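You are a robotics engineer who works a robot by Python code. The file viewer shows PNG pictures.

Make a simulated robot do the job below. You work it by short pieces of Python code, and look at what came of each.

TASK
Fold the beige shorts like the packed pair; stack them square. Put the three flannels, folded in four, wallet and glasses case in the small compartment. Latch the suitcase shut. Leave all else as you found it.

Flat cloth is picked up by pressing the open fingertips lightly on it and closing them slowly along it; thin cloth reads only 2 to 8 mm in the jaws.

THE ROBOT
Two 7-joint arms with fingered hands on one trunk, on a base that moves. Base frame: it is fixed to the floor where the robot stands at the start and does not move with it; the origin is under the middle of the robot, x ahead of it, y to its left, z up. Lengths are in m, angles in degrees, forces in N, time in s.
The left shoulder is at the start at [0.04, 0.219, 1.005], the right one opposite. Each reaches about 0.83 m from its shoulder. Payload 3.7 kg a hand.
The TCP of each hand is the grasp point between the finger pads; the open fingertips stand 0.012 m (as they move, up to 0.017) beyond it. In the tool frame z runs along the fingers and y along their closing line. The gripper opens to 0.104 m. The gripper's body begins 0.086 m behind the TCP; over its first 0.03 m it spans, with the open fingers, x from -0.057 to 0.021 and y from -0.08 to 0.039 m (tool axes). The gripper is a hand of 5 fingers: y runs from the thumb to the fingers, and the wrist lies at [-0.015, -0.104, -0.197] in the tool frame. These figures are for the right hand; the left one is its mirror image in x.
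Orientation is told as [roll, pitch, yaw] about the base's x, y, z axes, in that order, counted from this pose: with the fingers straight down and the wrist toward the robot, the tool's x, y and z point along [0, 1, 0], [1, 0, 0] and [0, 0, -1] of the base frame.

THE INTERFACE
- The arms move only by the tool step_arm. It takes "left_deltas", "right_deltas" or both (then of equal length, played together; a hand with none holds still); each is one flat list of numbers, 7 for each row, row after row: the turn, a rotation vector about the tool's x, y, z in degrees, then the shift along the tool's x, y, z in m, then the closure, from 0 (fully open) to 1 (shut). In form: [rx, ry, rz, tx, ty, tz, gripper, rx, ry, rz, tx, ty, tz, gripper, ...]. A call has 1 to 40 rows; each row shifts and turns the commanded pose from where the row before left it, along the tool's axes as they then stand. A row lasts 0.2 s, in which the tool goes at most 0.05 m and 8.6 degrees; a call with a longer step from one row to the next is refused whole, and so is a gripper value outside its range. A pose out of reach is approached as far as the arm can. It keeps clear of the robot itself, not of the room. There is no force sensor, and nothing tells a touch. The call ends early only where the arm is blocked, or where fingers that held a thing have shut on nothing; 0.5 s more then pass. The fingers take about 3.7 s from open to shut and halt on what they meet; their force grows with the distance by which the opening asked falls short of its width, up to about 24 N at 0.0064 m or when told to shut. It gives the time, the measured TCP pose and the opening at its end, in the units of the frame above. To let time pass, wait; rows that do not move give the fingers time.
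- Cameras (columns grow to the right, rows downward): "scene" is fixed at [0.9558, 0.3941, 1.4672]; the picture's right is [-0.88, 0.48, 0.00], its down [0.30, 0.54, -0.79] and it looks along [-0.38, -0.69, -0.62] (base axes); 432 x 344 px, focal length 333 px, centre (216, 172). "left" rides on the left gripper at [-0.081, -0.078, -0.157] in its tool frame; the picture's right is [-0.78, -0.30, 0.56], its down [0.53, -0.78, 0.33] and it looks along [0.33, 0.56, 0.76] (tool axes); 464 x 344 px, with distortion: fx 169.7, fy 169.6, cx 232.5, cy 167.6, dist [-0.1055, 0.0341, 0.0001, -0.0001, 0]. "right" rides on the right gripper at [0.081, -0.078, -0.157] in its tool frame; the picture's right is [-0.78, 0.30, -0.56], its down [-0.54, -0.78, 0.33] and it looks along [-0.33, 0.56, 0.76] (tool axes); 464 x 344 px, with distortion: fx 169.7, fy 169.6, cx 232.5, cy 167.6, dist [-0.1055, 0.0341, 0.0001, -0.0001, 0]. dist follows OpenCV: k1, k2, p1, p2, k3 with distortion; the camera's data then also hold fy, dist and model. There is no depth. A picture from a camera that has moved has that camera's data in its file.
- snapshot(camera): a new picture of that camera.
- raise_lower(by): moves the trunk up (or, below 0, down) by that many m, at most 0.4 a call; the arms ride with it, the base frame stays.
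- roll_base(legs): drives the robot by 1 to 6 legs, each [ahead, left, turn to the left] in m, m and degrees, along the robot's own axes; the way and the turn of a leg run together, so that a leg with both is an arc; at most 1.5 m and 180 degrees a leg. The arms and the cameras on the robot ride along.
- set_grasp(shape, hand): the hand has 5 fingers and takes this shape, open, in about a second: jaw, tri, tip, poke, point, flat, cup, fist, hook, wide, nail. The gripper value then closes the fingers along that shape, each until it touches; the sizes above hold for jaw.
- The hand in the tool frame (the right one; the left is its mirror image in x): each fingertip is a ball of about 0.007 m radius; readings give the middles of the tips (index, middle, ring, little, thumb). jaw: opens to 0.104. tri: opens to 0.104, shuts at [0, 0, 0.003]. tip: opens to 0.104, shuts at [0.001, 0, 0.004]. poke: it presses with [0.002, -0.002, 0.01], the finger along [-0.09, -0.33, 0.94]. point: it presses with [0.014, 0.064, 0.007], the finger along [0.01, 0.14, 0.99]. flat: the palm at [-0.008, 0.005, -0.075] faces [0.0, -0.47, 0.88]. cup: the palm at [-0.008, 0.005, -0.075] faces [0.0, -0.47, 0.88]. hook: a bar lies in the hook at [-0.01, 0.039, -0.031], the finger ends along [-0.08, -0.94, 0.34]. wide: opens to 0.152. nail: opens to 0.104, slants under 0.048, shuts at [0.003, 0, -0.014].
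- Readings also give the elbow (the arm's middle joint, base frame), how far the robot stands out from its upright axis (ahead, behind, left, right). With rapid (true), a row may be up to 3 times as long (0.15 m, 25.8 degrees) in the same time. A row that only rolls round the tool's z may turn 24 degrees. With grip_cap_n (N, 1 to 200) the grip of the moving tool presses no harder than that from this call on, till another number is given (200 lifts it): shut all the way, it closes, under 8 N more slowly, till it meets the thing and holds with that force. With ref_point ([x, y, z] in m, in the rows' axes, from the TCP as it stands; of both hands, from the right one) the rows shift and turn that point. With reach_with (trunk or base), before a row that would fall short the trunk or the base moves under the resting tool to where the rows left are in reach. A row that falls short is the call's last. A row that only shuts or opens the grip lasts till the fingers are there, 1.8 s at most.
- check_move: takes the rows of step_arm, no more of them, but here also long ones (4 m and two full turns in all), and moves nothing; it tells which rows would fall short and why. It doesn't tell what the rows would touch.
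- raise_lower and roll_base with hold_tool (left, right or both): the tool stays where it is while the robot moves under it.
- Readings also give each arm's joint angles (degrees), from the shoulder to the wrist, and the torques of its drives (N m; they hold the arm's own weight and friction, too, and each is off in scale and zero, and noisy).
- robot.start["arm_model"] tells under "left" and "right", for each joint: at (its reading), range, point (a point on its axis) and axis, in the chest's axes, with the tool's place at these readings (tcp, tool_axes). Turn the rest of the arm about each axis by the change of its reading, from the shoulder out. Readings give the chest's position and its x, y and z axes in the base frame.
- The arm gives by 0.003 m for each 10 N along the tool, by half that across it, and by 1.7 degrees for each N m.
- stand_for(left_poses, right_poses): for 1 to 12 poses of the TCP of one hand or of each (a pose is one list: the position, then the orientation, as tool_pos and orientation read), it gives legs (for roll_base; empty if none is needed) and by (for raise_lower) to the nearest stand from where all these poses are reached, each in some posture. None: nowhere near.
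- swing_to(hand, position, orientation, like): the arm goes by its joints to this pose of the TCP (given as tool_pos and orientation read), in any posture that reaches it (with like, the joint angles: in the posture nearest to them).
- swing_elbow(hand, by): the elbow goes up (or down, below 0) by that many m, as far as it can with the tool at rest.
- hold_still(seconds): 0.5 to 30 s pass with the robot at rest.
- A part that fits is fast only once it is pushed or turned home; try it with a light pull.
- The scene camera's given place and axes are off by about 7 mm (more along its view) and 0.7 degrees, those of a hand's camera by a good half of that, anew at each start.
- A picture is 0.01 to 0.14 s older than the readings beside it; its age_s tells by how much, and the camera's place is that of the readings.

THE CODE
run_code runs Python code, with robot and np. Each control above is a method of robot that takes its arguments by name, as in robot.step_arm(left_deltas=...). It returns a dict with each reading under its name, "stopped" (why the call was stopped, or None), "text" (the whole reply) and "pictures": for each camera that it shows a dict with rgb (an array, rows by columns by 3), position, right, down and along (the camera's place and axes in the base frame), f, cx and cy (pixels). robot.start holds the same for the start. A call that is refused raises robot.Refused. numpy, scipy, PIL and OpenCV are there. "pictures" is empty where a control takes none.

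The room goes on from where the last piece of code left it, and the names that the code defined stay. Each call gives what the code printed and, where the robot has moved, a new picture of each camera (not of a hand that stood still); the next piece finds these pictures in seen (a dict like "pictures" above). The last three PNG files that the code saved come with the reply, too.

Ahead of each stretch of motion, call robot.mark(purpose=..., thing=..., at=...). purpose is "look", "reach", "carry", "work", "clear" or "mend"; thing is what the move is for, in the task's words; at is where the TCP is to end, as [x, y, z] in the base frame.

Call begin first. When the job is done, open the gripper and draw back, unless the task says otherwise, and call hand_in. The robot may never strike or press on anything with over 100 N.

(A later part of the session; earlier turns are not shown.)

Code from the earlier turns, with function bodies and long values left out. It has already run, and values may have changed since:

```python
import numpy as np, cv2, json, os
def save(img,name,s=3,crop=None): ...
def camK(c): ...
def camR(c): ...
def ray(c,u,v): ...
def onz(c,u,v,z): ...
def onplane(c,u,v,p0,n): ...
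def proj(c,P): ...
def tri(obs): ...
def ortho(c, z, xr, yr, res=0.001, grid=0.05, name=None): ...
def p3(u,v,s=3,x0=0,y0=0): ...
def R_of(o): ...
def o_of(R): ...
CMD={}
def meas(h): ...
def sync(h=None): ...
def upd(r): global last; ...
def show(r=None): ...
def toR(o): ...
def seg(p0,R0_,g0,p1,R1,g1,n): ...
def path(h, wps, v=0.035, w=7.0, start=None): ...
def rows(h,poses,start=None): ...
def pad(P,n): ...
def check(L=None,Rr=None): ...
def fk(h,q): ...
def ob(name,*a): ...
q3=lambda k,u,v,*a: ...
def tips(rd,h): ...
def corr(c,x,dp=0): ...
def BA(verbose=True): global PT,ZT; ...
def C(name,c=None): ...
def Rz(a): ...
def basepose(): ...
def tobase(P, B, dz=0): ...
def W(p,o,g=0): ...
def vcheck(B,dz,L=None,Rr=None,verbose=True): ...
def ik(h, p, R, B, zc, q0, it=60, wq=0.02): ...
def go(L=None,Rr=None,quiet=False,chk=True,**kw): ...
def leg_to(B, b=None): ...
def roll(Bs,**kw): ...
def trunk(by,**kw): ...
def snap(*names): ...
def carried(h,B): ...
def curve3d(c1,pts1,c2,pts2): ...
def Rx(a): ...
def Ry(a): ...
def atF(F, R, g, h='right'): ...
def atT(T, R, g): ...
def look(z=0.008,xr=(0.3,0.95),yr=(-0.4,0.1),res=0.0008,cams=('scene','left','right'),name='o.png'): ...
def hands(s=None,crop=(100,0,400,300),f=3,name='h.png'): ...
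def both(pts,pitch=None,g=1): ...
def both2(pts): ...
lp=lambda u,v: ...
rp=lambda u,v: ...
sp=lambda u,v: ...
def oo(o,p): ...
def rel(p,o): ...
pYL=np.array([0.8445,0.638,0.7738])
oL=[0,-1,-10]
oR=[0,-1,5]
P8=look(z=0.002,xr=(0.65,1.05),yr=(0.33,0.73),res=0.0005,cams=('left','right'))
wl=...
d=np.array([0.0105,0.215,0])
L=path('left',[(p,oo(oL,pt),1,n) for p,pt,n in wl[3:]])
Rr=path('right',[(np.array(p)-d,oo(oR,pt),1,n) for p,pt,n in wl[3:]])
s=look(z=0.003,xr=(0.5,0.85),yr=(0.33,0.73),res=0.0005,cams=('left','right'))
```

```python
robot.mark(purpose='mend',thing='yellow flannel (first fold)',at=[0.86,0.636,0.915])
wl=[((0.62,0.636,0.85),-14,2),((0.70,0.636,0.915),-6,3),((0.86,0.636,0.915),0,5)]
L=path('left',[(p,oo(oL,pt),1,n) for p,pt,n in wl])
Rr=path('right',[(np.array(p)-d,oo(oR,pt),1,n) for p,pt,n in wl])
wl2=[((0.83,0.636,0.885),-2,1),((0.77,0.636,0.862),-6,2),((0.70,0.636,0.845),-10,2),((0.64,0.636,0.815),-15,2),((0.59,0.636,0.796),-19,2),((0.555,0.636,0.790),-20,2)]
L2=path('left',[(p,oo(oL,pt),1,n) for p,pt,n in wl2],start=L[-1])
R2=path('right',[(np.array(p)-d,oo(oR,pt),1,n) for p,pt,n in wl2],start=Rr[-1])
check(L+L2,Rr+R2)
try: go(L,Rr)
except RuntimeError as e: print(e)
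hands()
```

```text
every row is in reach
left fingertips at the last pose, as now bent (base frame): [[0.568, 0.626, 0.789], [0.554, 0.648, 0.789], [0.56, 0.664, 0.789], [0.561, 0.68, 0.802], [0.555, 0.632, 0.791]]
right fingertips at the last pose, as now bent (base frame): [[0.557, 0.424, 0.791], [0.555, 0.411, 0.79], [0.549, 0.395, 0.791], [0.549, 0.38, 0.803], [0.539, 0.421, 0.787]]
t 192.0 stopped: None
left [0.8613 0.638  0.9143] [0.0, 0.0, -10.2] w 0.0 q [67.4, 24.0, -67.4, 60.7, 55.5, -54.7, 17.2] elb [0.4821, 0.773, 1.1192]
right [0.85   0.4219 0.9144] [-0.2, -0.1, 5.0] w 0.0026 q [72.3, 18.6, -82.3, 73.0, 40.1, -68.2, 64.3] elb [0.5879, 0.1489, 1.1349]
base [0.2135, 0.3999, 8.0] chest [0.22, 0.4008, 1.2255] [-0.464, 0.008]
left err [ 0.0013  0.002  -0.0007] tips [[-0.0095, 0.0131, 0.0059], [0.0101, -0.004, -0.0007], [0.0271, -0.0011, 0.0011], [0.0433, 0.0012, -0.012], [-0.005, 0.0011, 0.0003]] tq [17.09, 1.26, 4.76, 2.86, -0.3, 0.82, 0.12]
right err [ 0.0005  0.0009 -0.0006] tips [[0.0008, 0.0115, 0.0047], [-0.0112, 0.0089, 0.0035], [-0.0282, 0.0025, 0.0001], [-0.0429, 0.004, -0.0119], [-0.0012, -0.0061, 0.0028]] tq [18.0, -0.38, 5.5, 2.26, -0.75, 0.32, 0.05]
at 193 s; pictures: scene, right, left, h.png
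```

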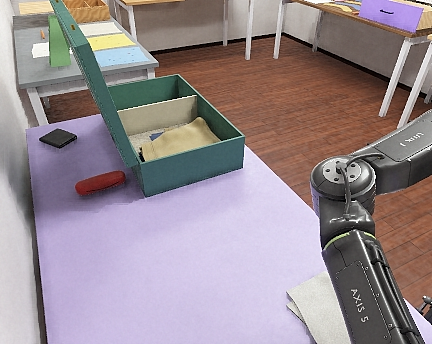

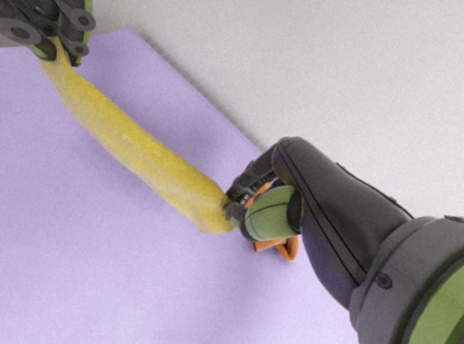

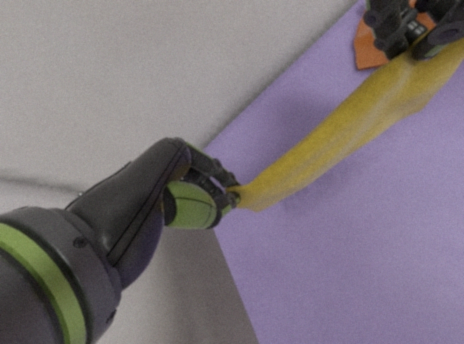

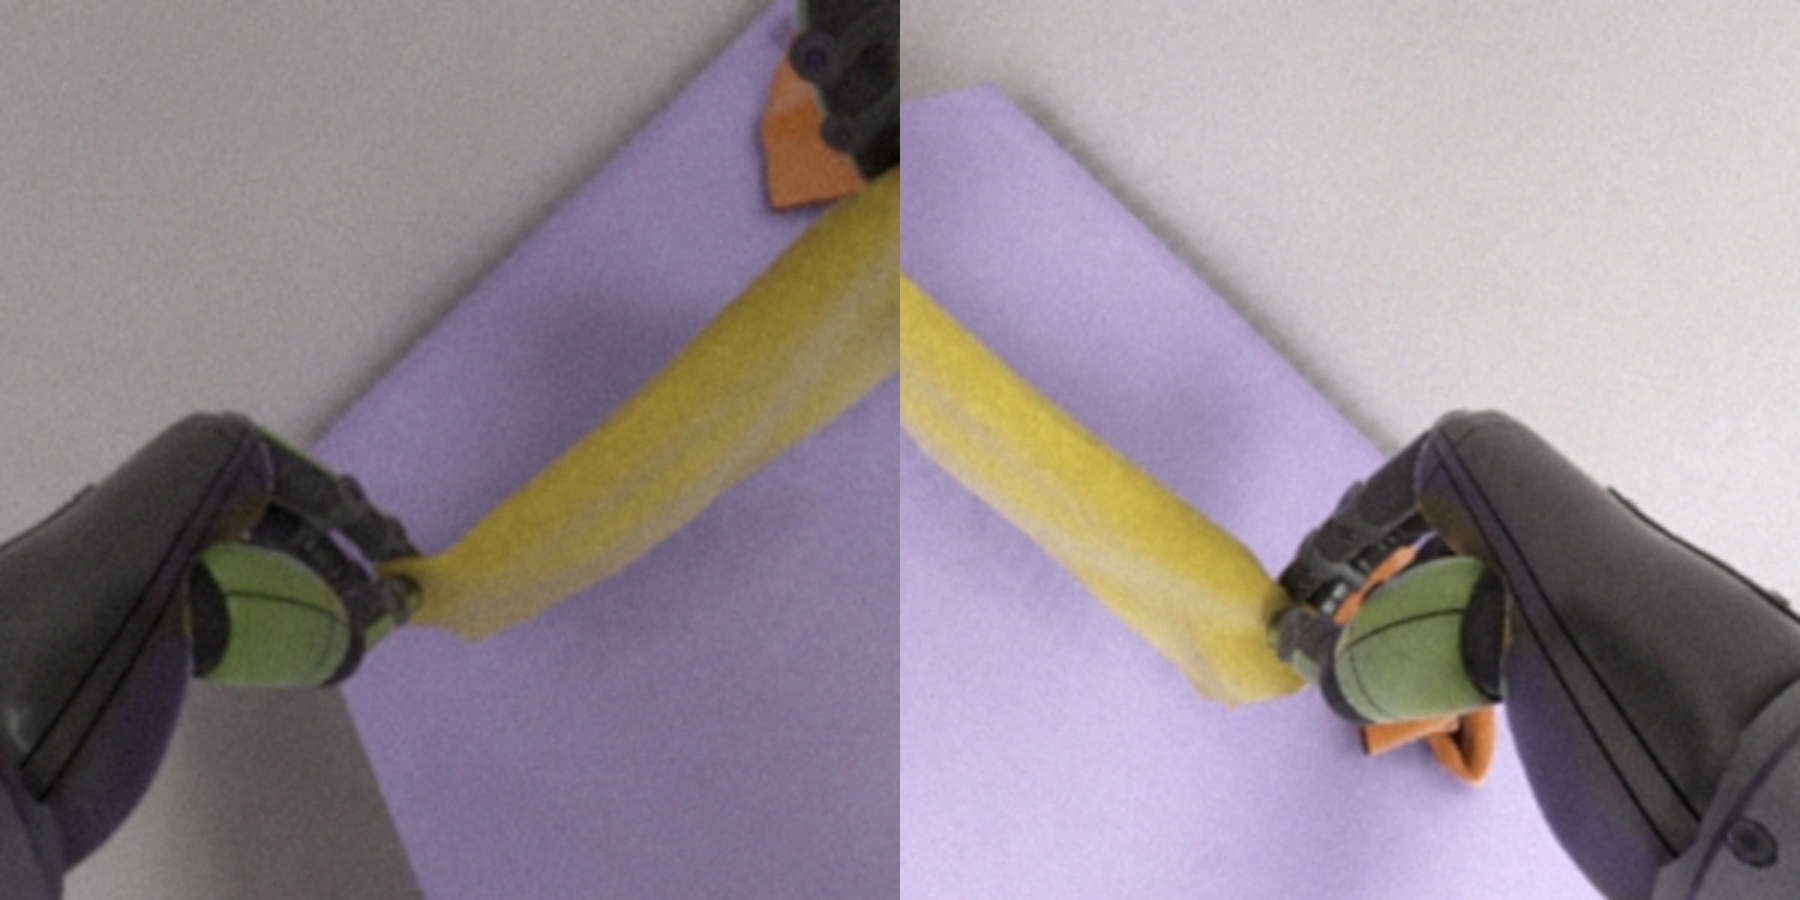

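```python
robot.mark(purpose='work',thing='yellow flannel (first fold)',at=[0.555,0.636,0.79])
L2=path('left',[(p,oo(oL,pt),1,n) for p,pt,n in wl2])
R2=path('right',[(np.array(p)-d,oo(oR,pt),1,n) for p,pt,n in wl2])
try: go(L2,R2)
except RuntimeError as e: print(e)
s=look(z=0.003,xr=(0.45,0.8),yr=(0.33,0.73),res=0.0005,cams=('left','right'))
hands(s)
```

```text
t 195.7 stopped: None
left [0.5554 0.638  0.7902] [-0.2, -19.6, -9.7] w 0.0 q [5.6, 58.4, -57.9, 120.6, -25.0, -39.6, 77.7] elb [0.2139, 0.885, 1.048]
right [0.5444 0.4225 0.7899] [0.0, -19.9, 5.1] w 0.0017 q [42.0, 19.9, -110.0, 114.7, -20.4, -102.8, 108.1] elb [0.496, 0.1281, 0.9959]
base [0.2135, 0.3999, 8.0] chest [0.2162, 0.4014, 1.2262] [-0.464, 0.008]
left err [0.0004 0.002  0.0002] tips [[-0.0095, 0.0131, 0.0059], [0.0101, -0.004, -0.0007], [0.0271, -0.0011, 0.0011], [0.0433, 0.0012, -0.012], [-0.005, 0.0011, 0.0003]] tq [5.16, 6.08, 3.01, 4.39, -0.53, 0.23, 0.09]
right err [-0.0001  0.0015 -0.0001] tips [[0.0078, 0.0111, 0.005], [-0.0104, 0.0104, 0.0045], [-0.0279, 0.0006, 0.0001], [-0.0429, 0.004, -0.0119], [0.0023, -0.0054, 0.0018]] tq [9.07, -0.27, 3.34, 4.34, -0.9, -0.12, -0.04]
at 196 s; pictures: scene, right, left, o.png, h.png
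```

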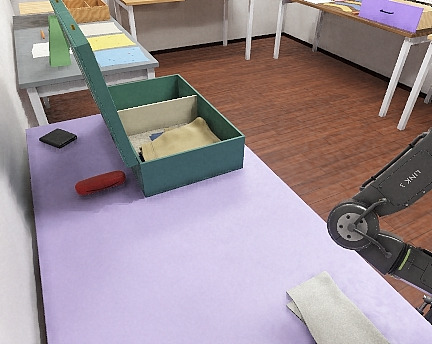

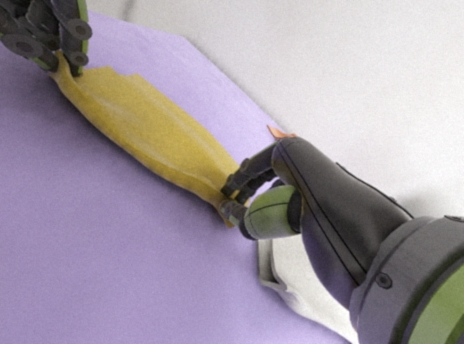

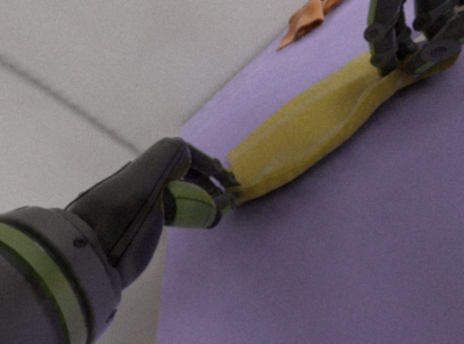

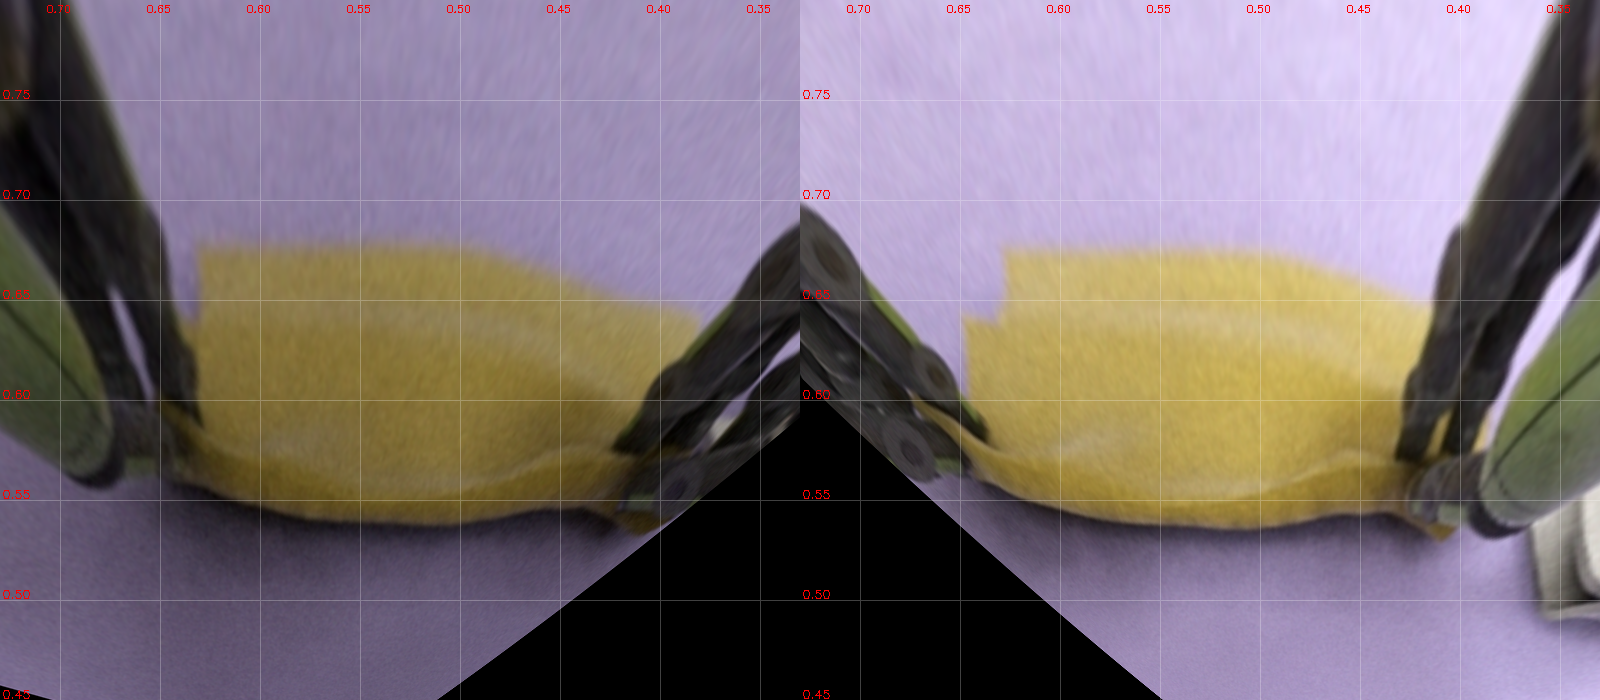

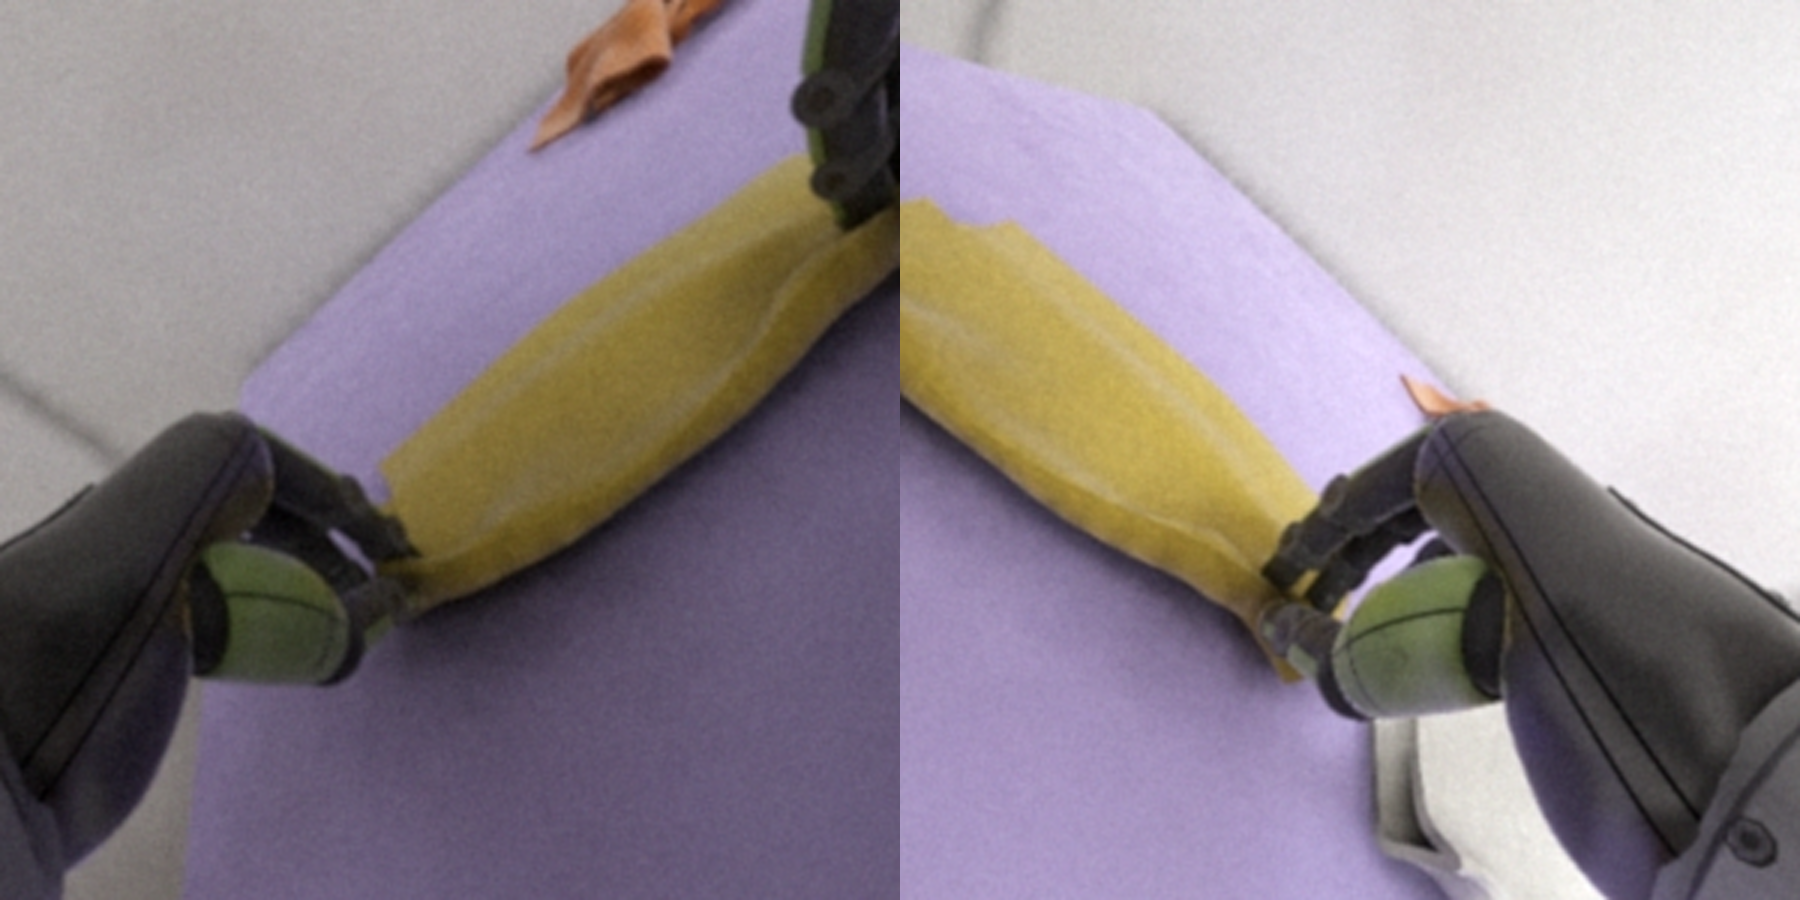

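```python
wl=[((0.58,0.636,0.845),-6,3),((0.585,0.636,0.903),8,3),((0.635,0.636,0.875),9,2),((0.695,0.636,0.852),10,2),((0.745,0.636,0.82),11,2),((0.785,0.636,0.797),12,2),((0.815,0.636,0.791),12,2)]
d=np.array([0.0105,0.214,0])
L=path('left',[(p,oo(oL,pt),1,n) for p,pt,n in wl])
Rr=path('right',[(np.array(p)-d,oo(oR,pt),1,n) for p,pt,n in wl])
r=check(L,Rr)
```

```text
every row is in reach
left fingertips at the last pose, as now bent (base frame): [[0.825, 0.627, 0.783], [0.813, 0.648, 0.792], [0.819, 0.664, 0.791], [0.827, 0.679, 0.803], [0.816, 0.632, 0.791]]
right fingertips at the last pose, as now bent (base frame): [[0.813, 0.432, 0.784], [0.814, 0.413, 0.785], [0.808, 0.395, 0.791], [0.815, 0.381, 0.802], [0.799, 0.425, 0.791]]
at 196 s; pictures: scene
```

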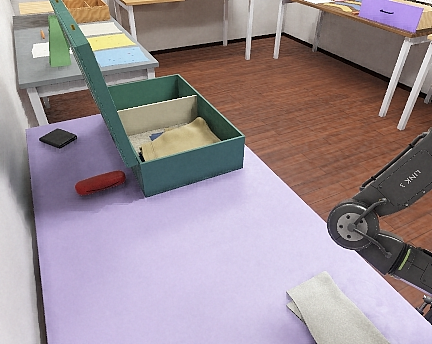

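```python
robot.mark(purpose='mend',thing='yellow flannel (first fold)',at=[0.815,0.636,0.791])
try: go(L,Rr)
except RuntimeError as e: print(e)
s=look(z=0.003,xr=(0.6,0.95),yr=(0.33,0.73),res=0.0005,cams=('left','right'))
hands(s,crop=(60,0,420,344),f=2.5)
```

```text
t 200.1 stopped: None
left [0.8156 0.6376 0.7905] [-0.1, 12.0, -9.8] w 0.0 q [57.8, 16.6, -63.8, 46.8, 53.0, -55.0, 9.6] elb [0.476, 0.733, 1.07]
right [0.8045 0.4235 0.7911] [-0.1, 11.9, 5.0] w 0.001 q [58.6, 12.5, -76.1, 60.1, 39.2, -64.8, 56.1] elb [0.5613, 0.1781, 1.068]
base [0.2135, 0.3999, 8.0] chest [0.2195, 0.4009, 1.2264] [-0.464, 0.008]
left err [ 0.0006  0.0016 -0.0005] tips [[-0.0101, 0.013, 0.0064], [0.0101, -0.004, -0.0007], [0.0271, -0.0011, 0.0011], [0.0433, 0.0012, -0.012], [-0.0041, 0.0007, 0.0008]] tq [16.87, 0.82, 3.47, 3.53, -0.17, 0.56, 0.07]
right err [0.     0.0015 0.0001] tips [[0.0083, 0.0104, 0.0054], [-0.0112, 0.0095, 0.004], [-0.0279, 0.0006, 0.0001], [-0.0438, 0.0036, -0.013], [0.0017, -0.0074, 0.0021]] tq [17.7, -0.98, 4.16, 3.39, -0.51, 0.29, 0.06]
at 200 s; pictures: scene, right, left, o.png, h.png
```

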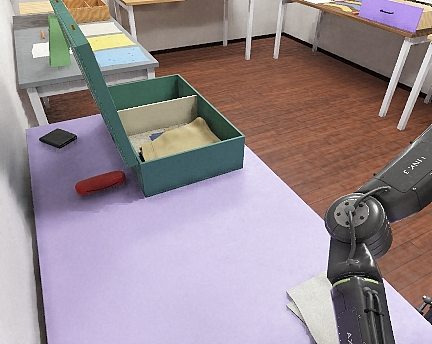

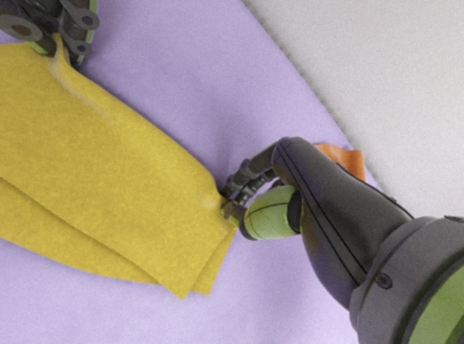

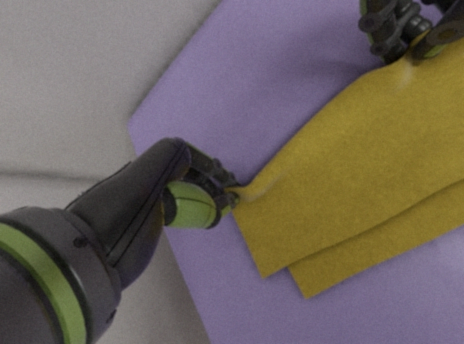

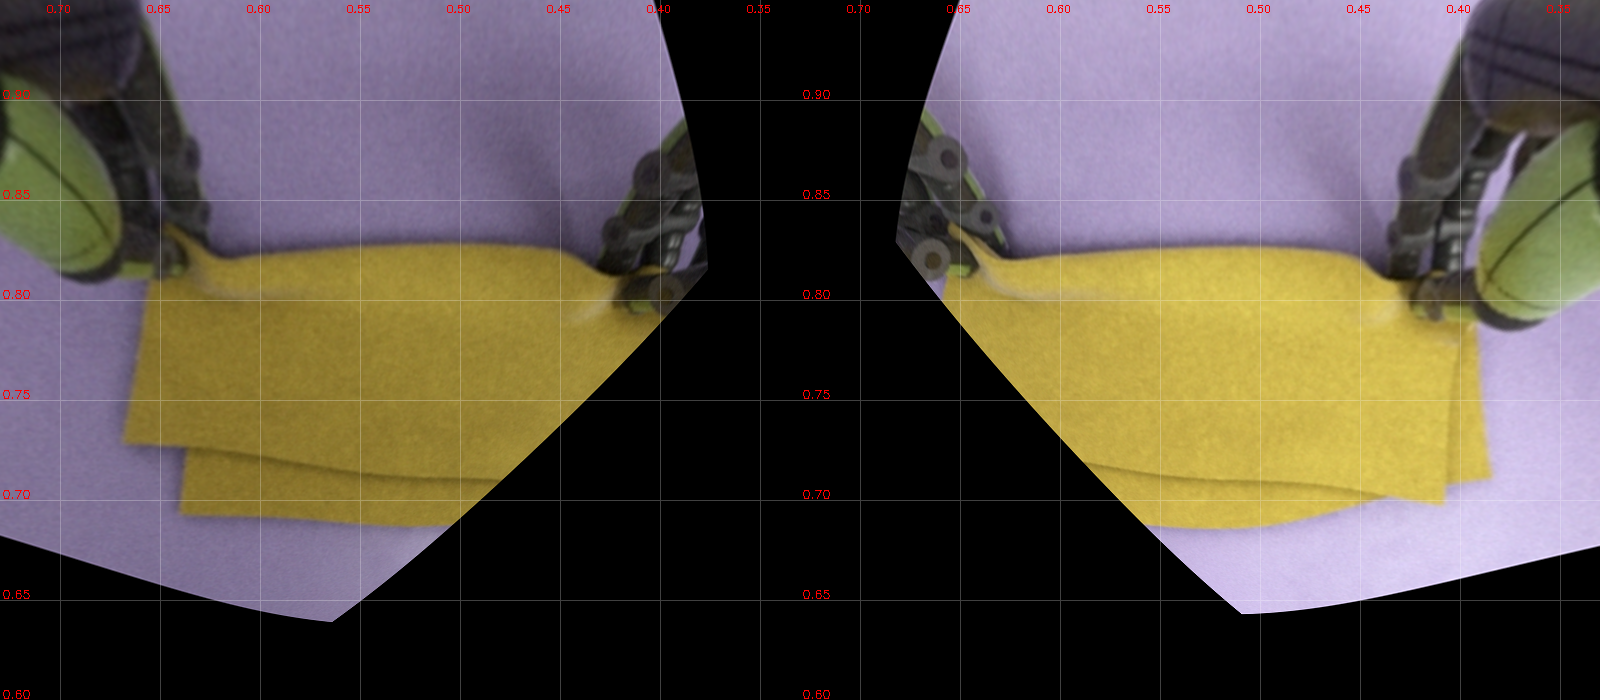

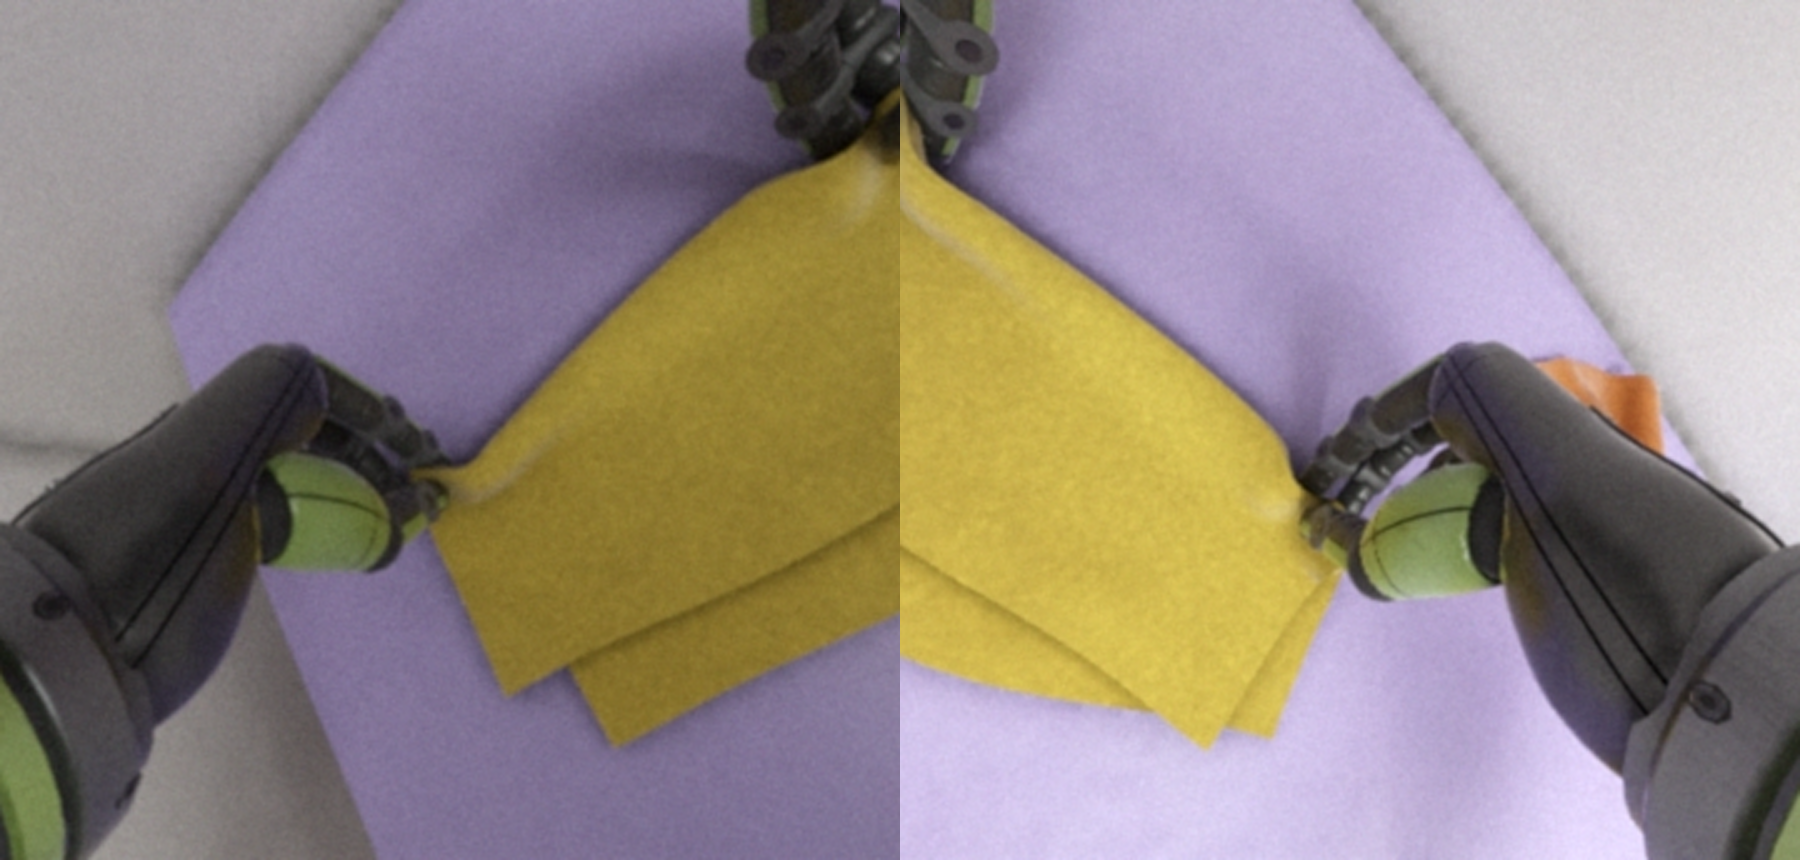

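```python
robot.mark(purpose='mend',thing='yellow flannel (square the upper layer)',at=[0.726,0.68,0.80])
pL=CMD['left'][0];pR=CMD['right'][0]
RL=R_of([0,0,-45]); RR=R_of([0,0,10])
def atI(I,R,g,h):  # TCP for a given place of the index tip
    return np.array(I,float)-R@np.array([0.006 if h=='right' else -0.006,0.007+0.052*(1-g),0.004])
hL=atI([0.738,0.659,0.805],RL,0.7,'left'); hR=atI([0.693,0.507,0.805],RR,0.7,'right')
print(hL,hR)
L=path('left',[(pL+[0.003,0,0.002],None,0.72,1),(pL+[0.006,0,0.006],None,0.7,2),(pL+[0.004,0,0.04],None,0.7,2),(hL+[0.02,0,0.025],[0,2,-35],0.7,4),(hL,RL,0.7,2)])
Rr=path('right',[(pR+[0.003,0,0.002],None,0.72,1),(pR+[0.006,0,0.006],None,0.7,2),(pR+[0.004,0,0.04],None,0.7,2),(hR+[0.02,-0.03,0.025],[0,2,10],0.7,4),(hR,RR,0.7,2)])
cam=lambda w,h: w[0]+w[1]@np.array([0.081 if h=='right' else -0.081,-0.078,-0.157])
print([round(np.linalg.norm(cam(a,'left')-cam(b,'right')),3) for a,b in zip(L,Rr)])
go(L,Rr)
s=look(z=0.003,xr=(0.6,0.95),yr=(0.33,0.73),res=0.0005,cams=('left','right'))
hands(s,crop=(60,0,420,344),f=2.5)
```

```text
[0.7263 0.6792 0.809 ] [0.6718 0.4972 0.809 ]
[np.float64(0.065), np.float64(0.065), np.float64(0.065), np.float64(0.065), np.float64(0.065), np.float64(0.077), np.float64(0.091), np.float64(0.107), np.float64(0.125), np.float64(0.121), np.float64(0.118)]
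t 202.9 stopped: None
left [0.727  0.681  0.8091] [0.0, -0.1, -44.9] w 0.033 q [46.6, 40.9, -59.0, 74.8, 80.0, -49.0, -34.8] elb [0.383, 0.8421, 1.0609]
right [0.671  0.4989 0.8095] [-0.3, 0.1, 10.0] w 0.0314 q [52.9, 12.7, -86.6, 92.4, 16.9, -80.1, 82.3] elb [0.542, 0.1749, 1.038]
base [0.2135, 0.3999, 8.0] chest [0.2183, 0.4016, 1.2259] [-0.464, 0.008]
left err [0.0007 0.0018 0.0001] tips [[-0.0059, 0.0231, 0.0042], [0.0111, 0.023, 0.0044], [0.0283, 0.0231, 0.0004], [0.0427, 0.025, -0.0118], [-0.0013, -0.0246, 0.0029]] tq [13.34, 3.76, 5.84, 3.39, 0.39, 0.72, 0.1]
right err [-0.0008  0.0017  0.0005] tips [[0.0062, 0.0232, 0.0042], [-0.0109, 0.0233, 0.0038], [-0.0272, 0.0231, -0.0003], [-0.0427, 0.0253, -0.0121], [0.0003, -0.0229, 0.0028]] tq [13.89, -1.86, 5.09, 3.16, -0.67, 0.29, -0.03]
at 203 s; pictures: scene, right, left, o.png, h.png
```

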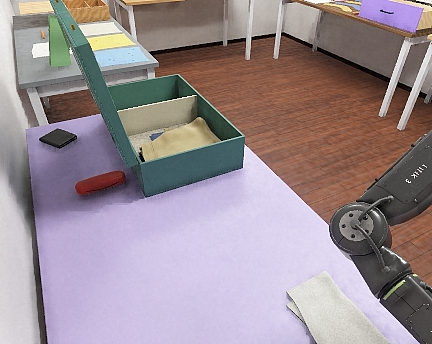

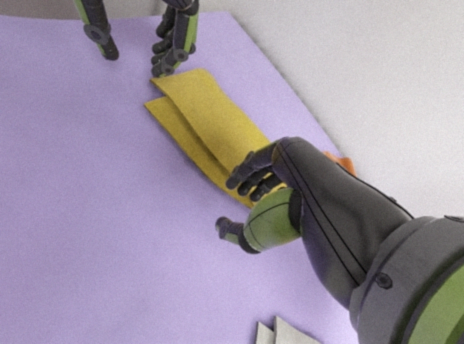

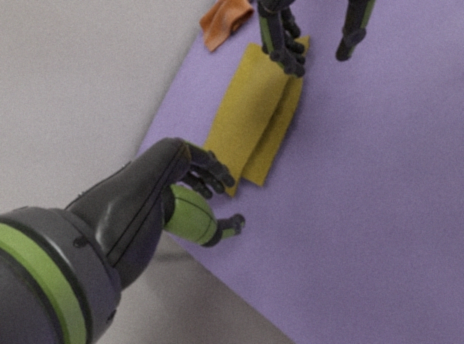

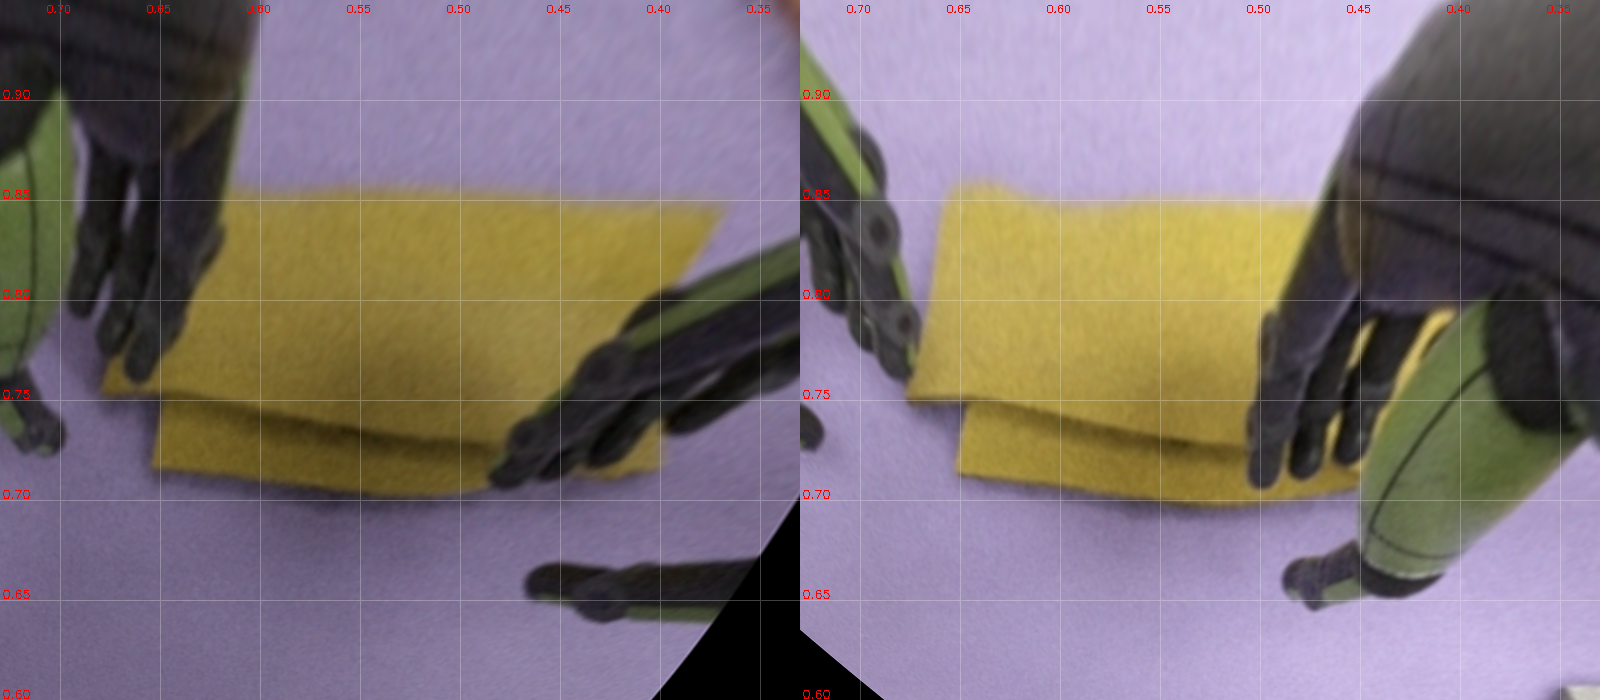

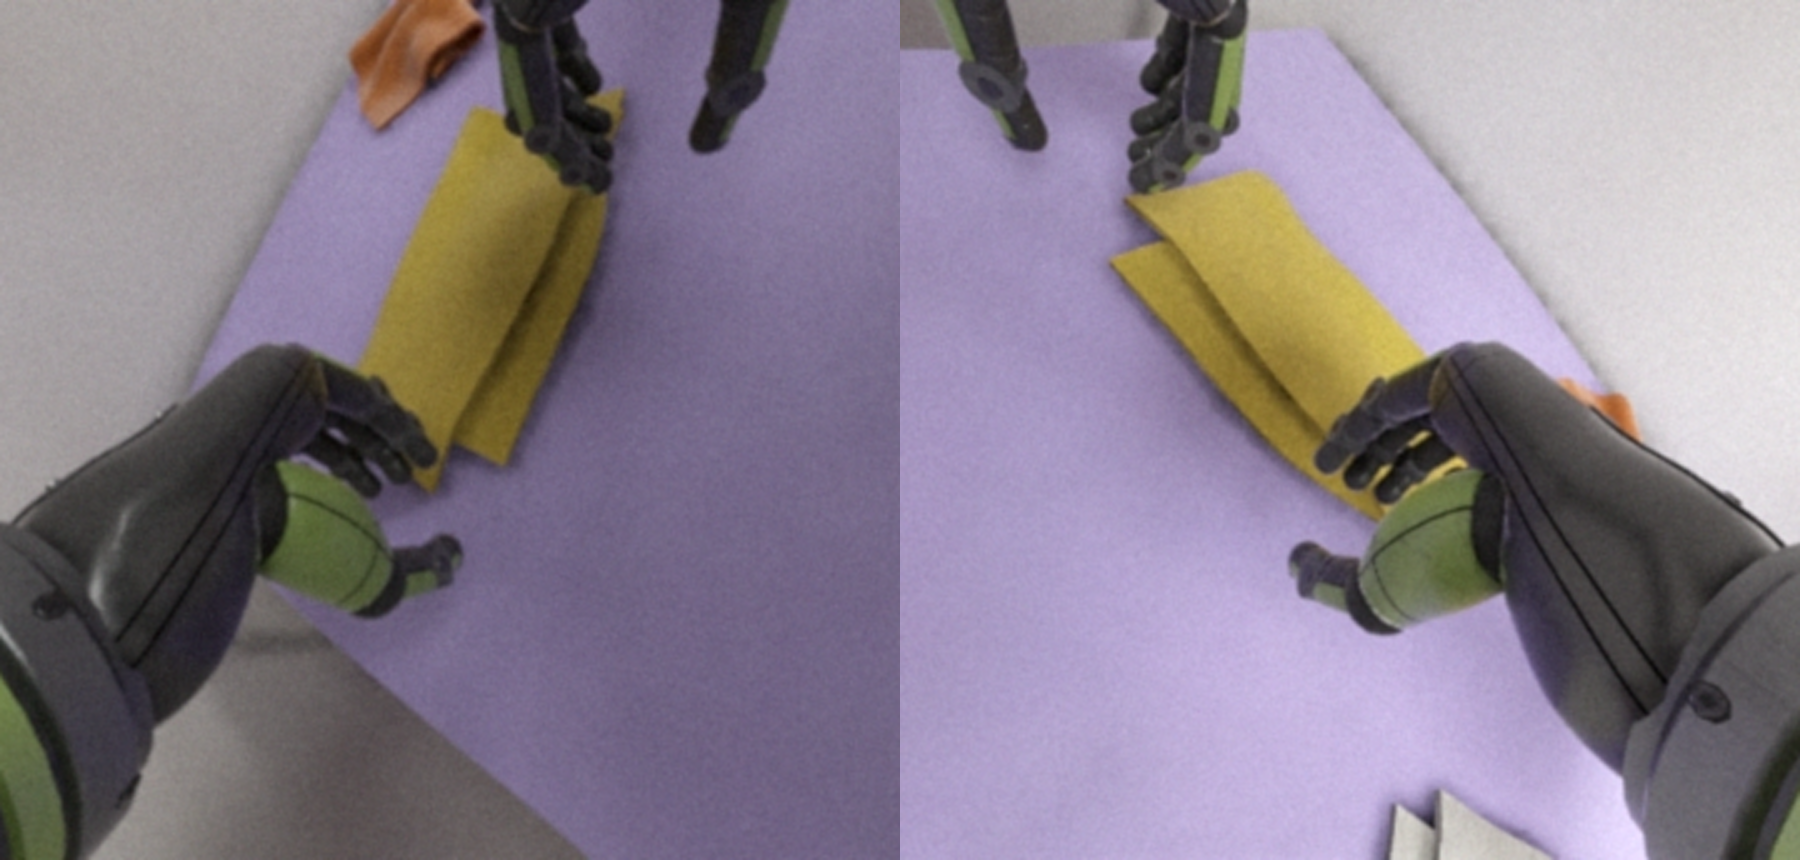

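```python
aL=atI([0.759,0.666,0.773],RL,0.7,'left'); aR=atI([0.705,0.513,0.7705],RR,0.7,'right')
print(aL,aR)
robot.mark(purpose='mend',thing='yellow flannel (square the upper layer)',at=(aL+[-0.037,-0.014,0]).tolist())
L=path('left',[(aL+[0,0,0.012],None,None,2),(aL,None,None,2),(None,None,None,1)])
Rr=path('right',[(aR+[0,0,0.012],None,None,2),(aR,None,None,2),(None,None,None,1)])
go(L,Rr)
L=path('left',[(aL+[-0.022,-0.005,0],None,None,3),(aL+[-0.038,-0.015,0],None,None,3)])
go(L)
s=look(z=0.003,xr=(0.6,0.95),yr=(0.33,0.73),res=0.0005,cams=('left','right'))
hands(s,crop=(60,0,420,344),f=2.5)
```

```text
[0.7473 0.6862 0.777 ] [0.6838 0.5032 0.7745]
t 204.4 stopped: None
left [0.7484 0.6875 0.7786] [-0.1, -0.5, -44.8] w 0.033 q [46.8, 34.8, -57.8, 62.1, 83.5, -47.8, -44.6] elb [0.402, 0.8169, 1.049]
right [0.6841 0.5057 0.7766] [-0.3, -0.1, 10.0] w 0.0314 q [50.9, 10.3, -87.2, 84.0, 14.8, -74.0, 81.6] elb [0.534, 0.187, 1.0281]
base [0.2135, 0.3999, 8.0] chest [0.2174, 0.4014, 1.2258] [-0.464, 0.008]
left err [0.0011 0.0013 0.0016] tips [[-0.0056, 0.0222, 0.0028], [0.0111, 0.023, 0.0044], [0.0283, 0.0231, 0.0004], [0.0427, 0.025, -0.0118], [-0.0013, -0.0246, 0.0029]] tq [12.02, 3.7, 3.94, 2.45, -0.02, 0.47, -0.05]
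right err [0.0003 0.0025 0.0021] tips [[0.0063, 0.0225, 0.0035], [-0.0109, 0.0233, 0.0038], [-0.0272, 0.0231, -0.0003], [-0.0427, 0.0253, -0.0121], [0.0003, -0.0229, 0.0028]] tq [12.35, -2.55, 3.72, 2.88, -0.45, 0.22, 0.03]
t 206.1 stopped: None
left [0.7114 0.6735 0.7791] [0.1, -0.5, -44.7] w 0.0323 q [42.4, 40.5, -58.8, 75.3, 78.1, -45.3, -35.0] elb [0.3719, 0.8391, 1.0472]
right [0.6837 0.5058 0.7767] [-0.3, -0.1, 10.1] w 0.0314 q [50.8, 10.3, -87.2, 84.1, 14.7, -74.1, 81.7] elb [0.534, 0.187, 1.0281]
base [0.2135, 0.3999, 8.0] chest [0.2176, 0.4017, 1.2258] [-0.464, 0.008]
left err [0.0021 0.0023 0.0021] tips [[-0.006, 0.022, 0.0029], [0.0111, 0.023, 0.0044], [0.0283, 0.0231, 0.0004], [0.0427, 0.025, -0.0118], [-0.0013, -0.0246, 0.0029]] tq [11.15, 3.54, 3.73, 2.58, 0.27, 0.07, 0.01]
at 206 s; pictures: scene, right, left, o.png, h.png
```

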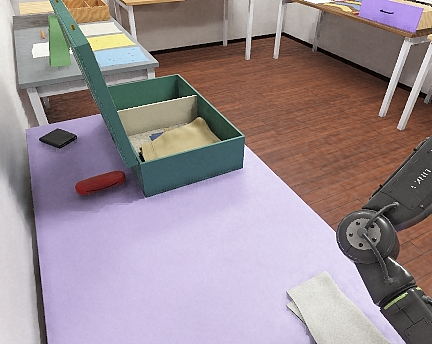

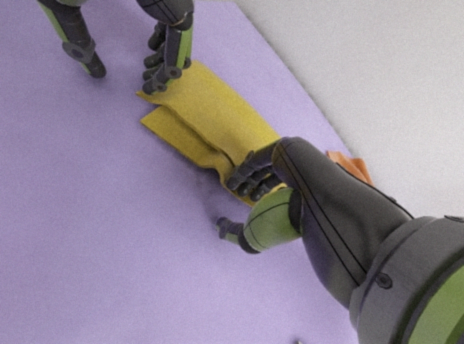

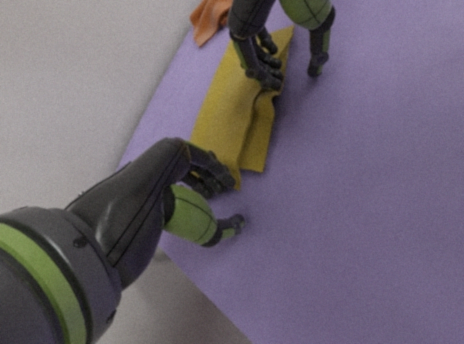

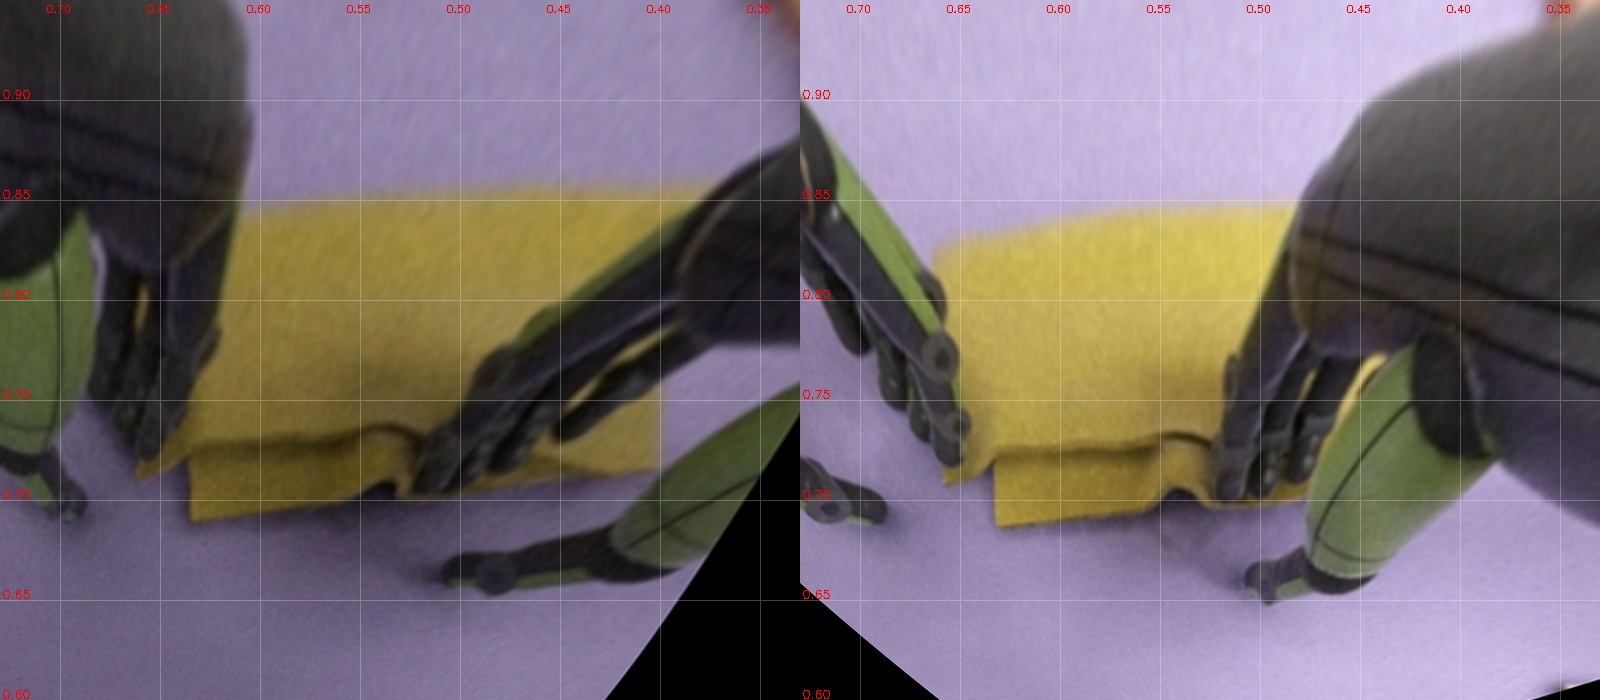

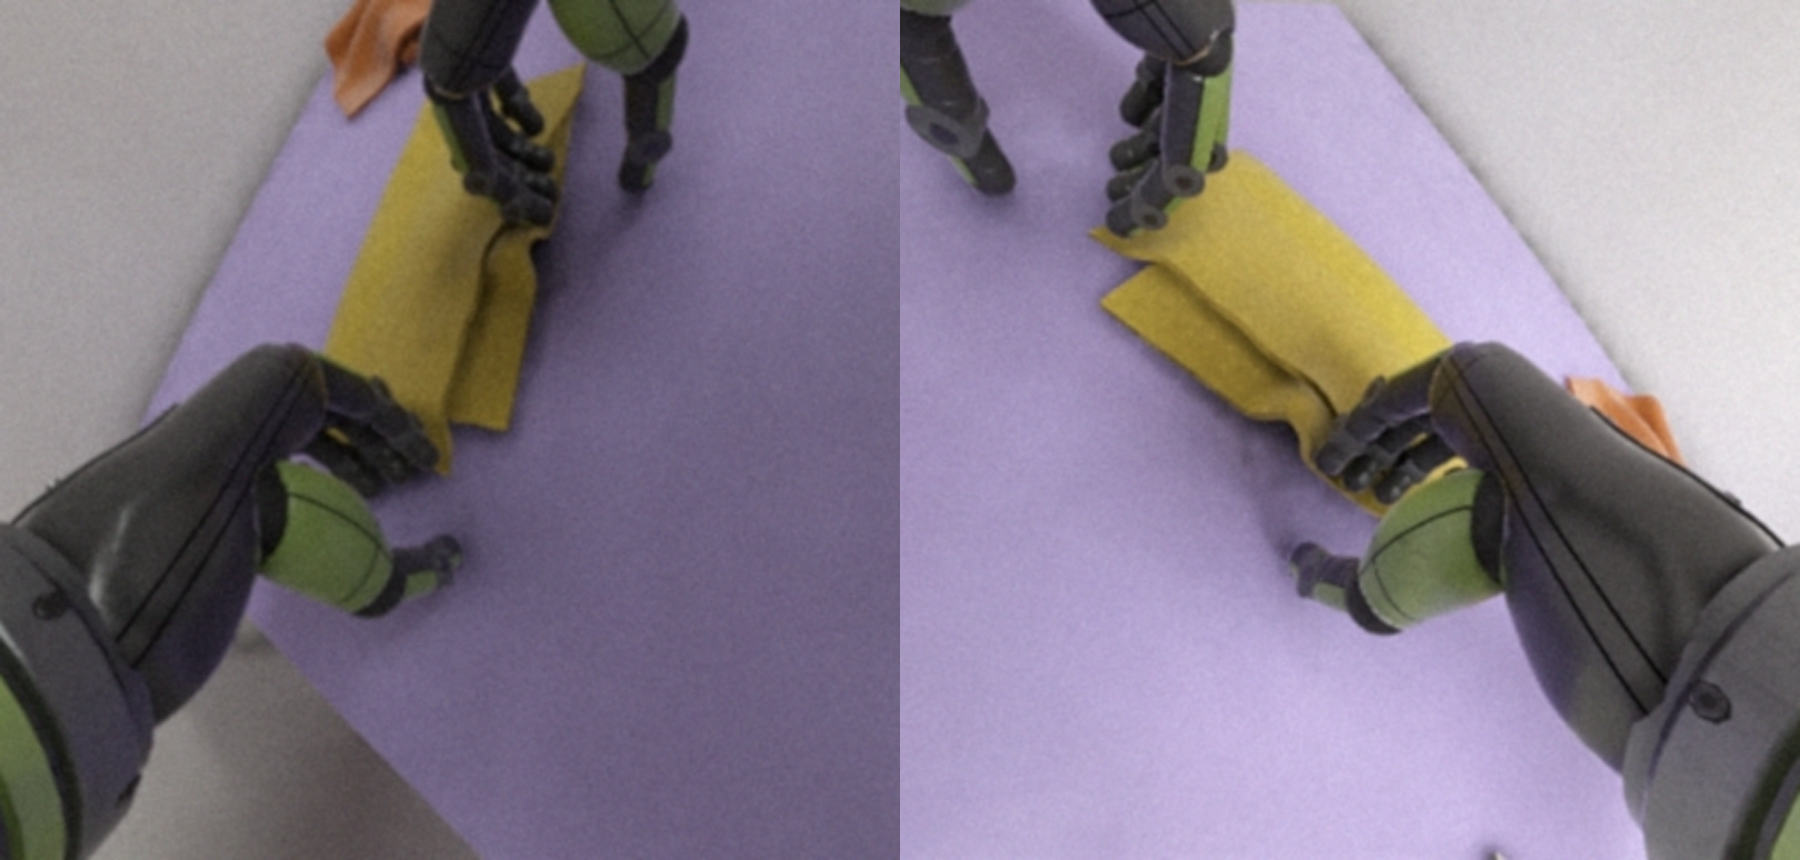

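```python
robot.mark(purpose='mend',thing='yellow flannel (square the upper layer)',at=[0.75,0.64,0.81])
pL=CMD['left'][0];pR=CMD['right'][0]
oL=[0,0,-12]; oR=[0,0,8]
L=path('left',[(pL+[0.004,0.006,0],None,None,3),(pL+[0.004,0.006,0.025],None,None,2),((0.748,0.645,0.812),oL,0.64,5)])
Rr=path('right',[(pR+[0,-0.011,0],None,None,3),(pR+[0,-0.011,0.028],None,None,2),((0.745,0.422,0.812),oR,0.64,5)])
print([round(np.linalg.norm(cam(a,'left')-cam(b,'right')),3) for a,b in zip(L,Rr)])
go(L,Rr)
s=look(z=0.003,xr=(0.6,0.95),yr=(0.33,0.73),res=0.0005,cams=('left','right'))
hands(s,crop=(60,0,420,344),f=2.5)
```

```text
[np.float64(0.106), np.float64(0.111), np.float64(0.117), np.float64(0.117), np.float64(0.117), np.float64(0.111), np.float64(0.105), np.float64(0.1), np.float64(0.095), np.float64(0.091)]
t 208.6 stopped: None
left [0.7489 0.6465 0.8122] [0.0, -0.1, -11.9] w 0.037 q [43.2, 35.5, -57.9, 84.5, 39.1, -52.3, 24.3] elb [0.3879, 0.8191, 1.0379]
right [0.7448 0.4236 0.8133] [-0.1, 0.1, 8.1] w 0.0366 q [55.2, 23.1, -82.4, 89.4, 22.3, -70.4, 74.7] elb [0.546, 0.119, 1.0583]
base [0.2135, 0.3999, 8.0] chest [0.2189, 0.4004, 1.2259] [-0.464, 0.008]
left err [0.0009 0.0015 0.0002] tips [[-0.0062, 0.0245, 0.004], [0.0112, 0.0249, 0.0042], [0.0288, 0.0265, -0.0007], [0.0423, 0.0277, -0.0117], [-0.0001, -0.026, 0.0034]] tq [13.32, 3.19, 4.91, 4.18, -0.32, 0.81, 0.05]
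right err [-0.0002  0.0016  0.0013] tips [[0.0059, 0.0264, 0.0042], [-0.0106, 0.0263, 0.0038], [-0.0268, 0.0252, 0.0008], [-0.0427, 0.0283, -0.0125], [0.0004, -0.0258, 0.0033]] tq [15.1, -0.44, 5.12, 3.41, -0.77, 0.2, 0.05]
at 209 s; pictures: scene, right, left, o.png, h.png
```

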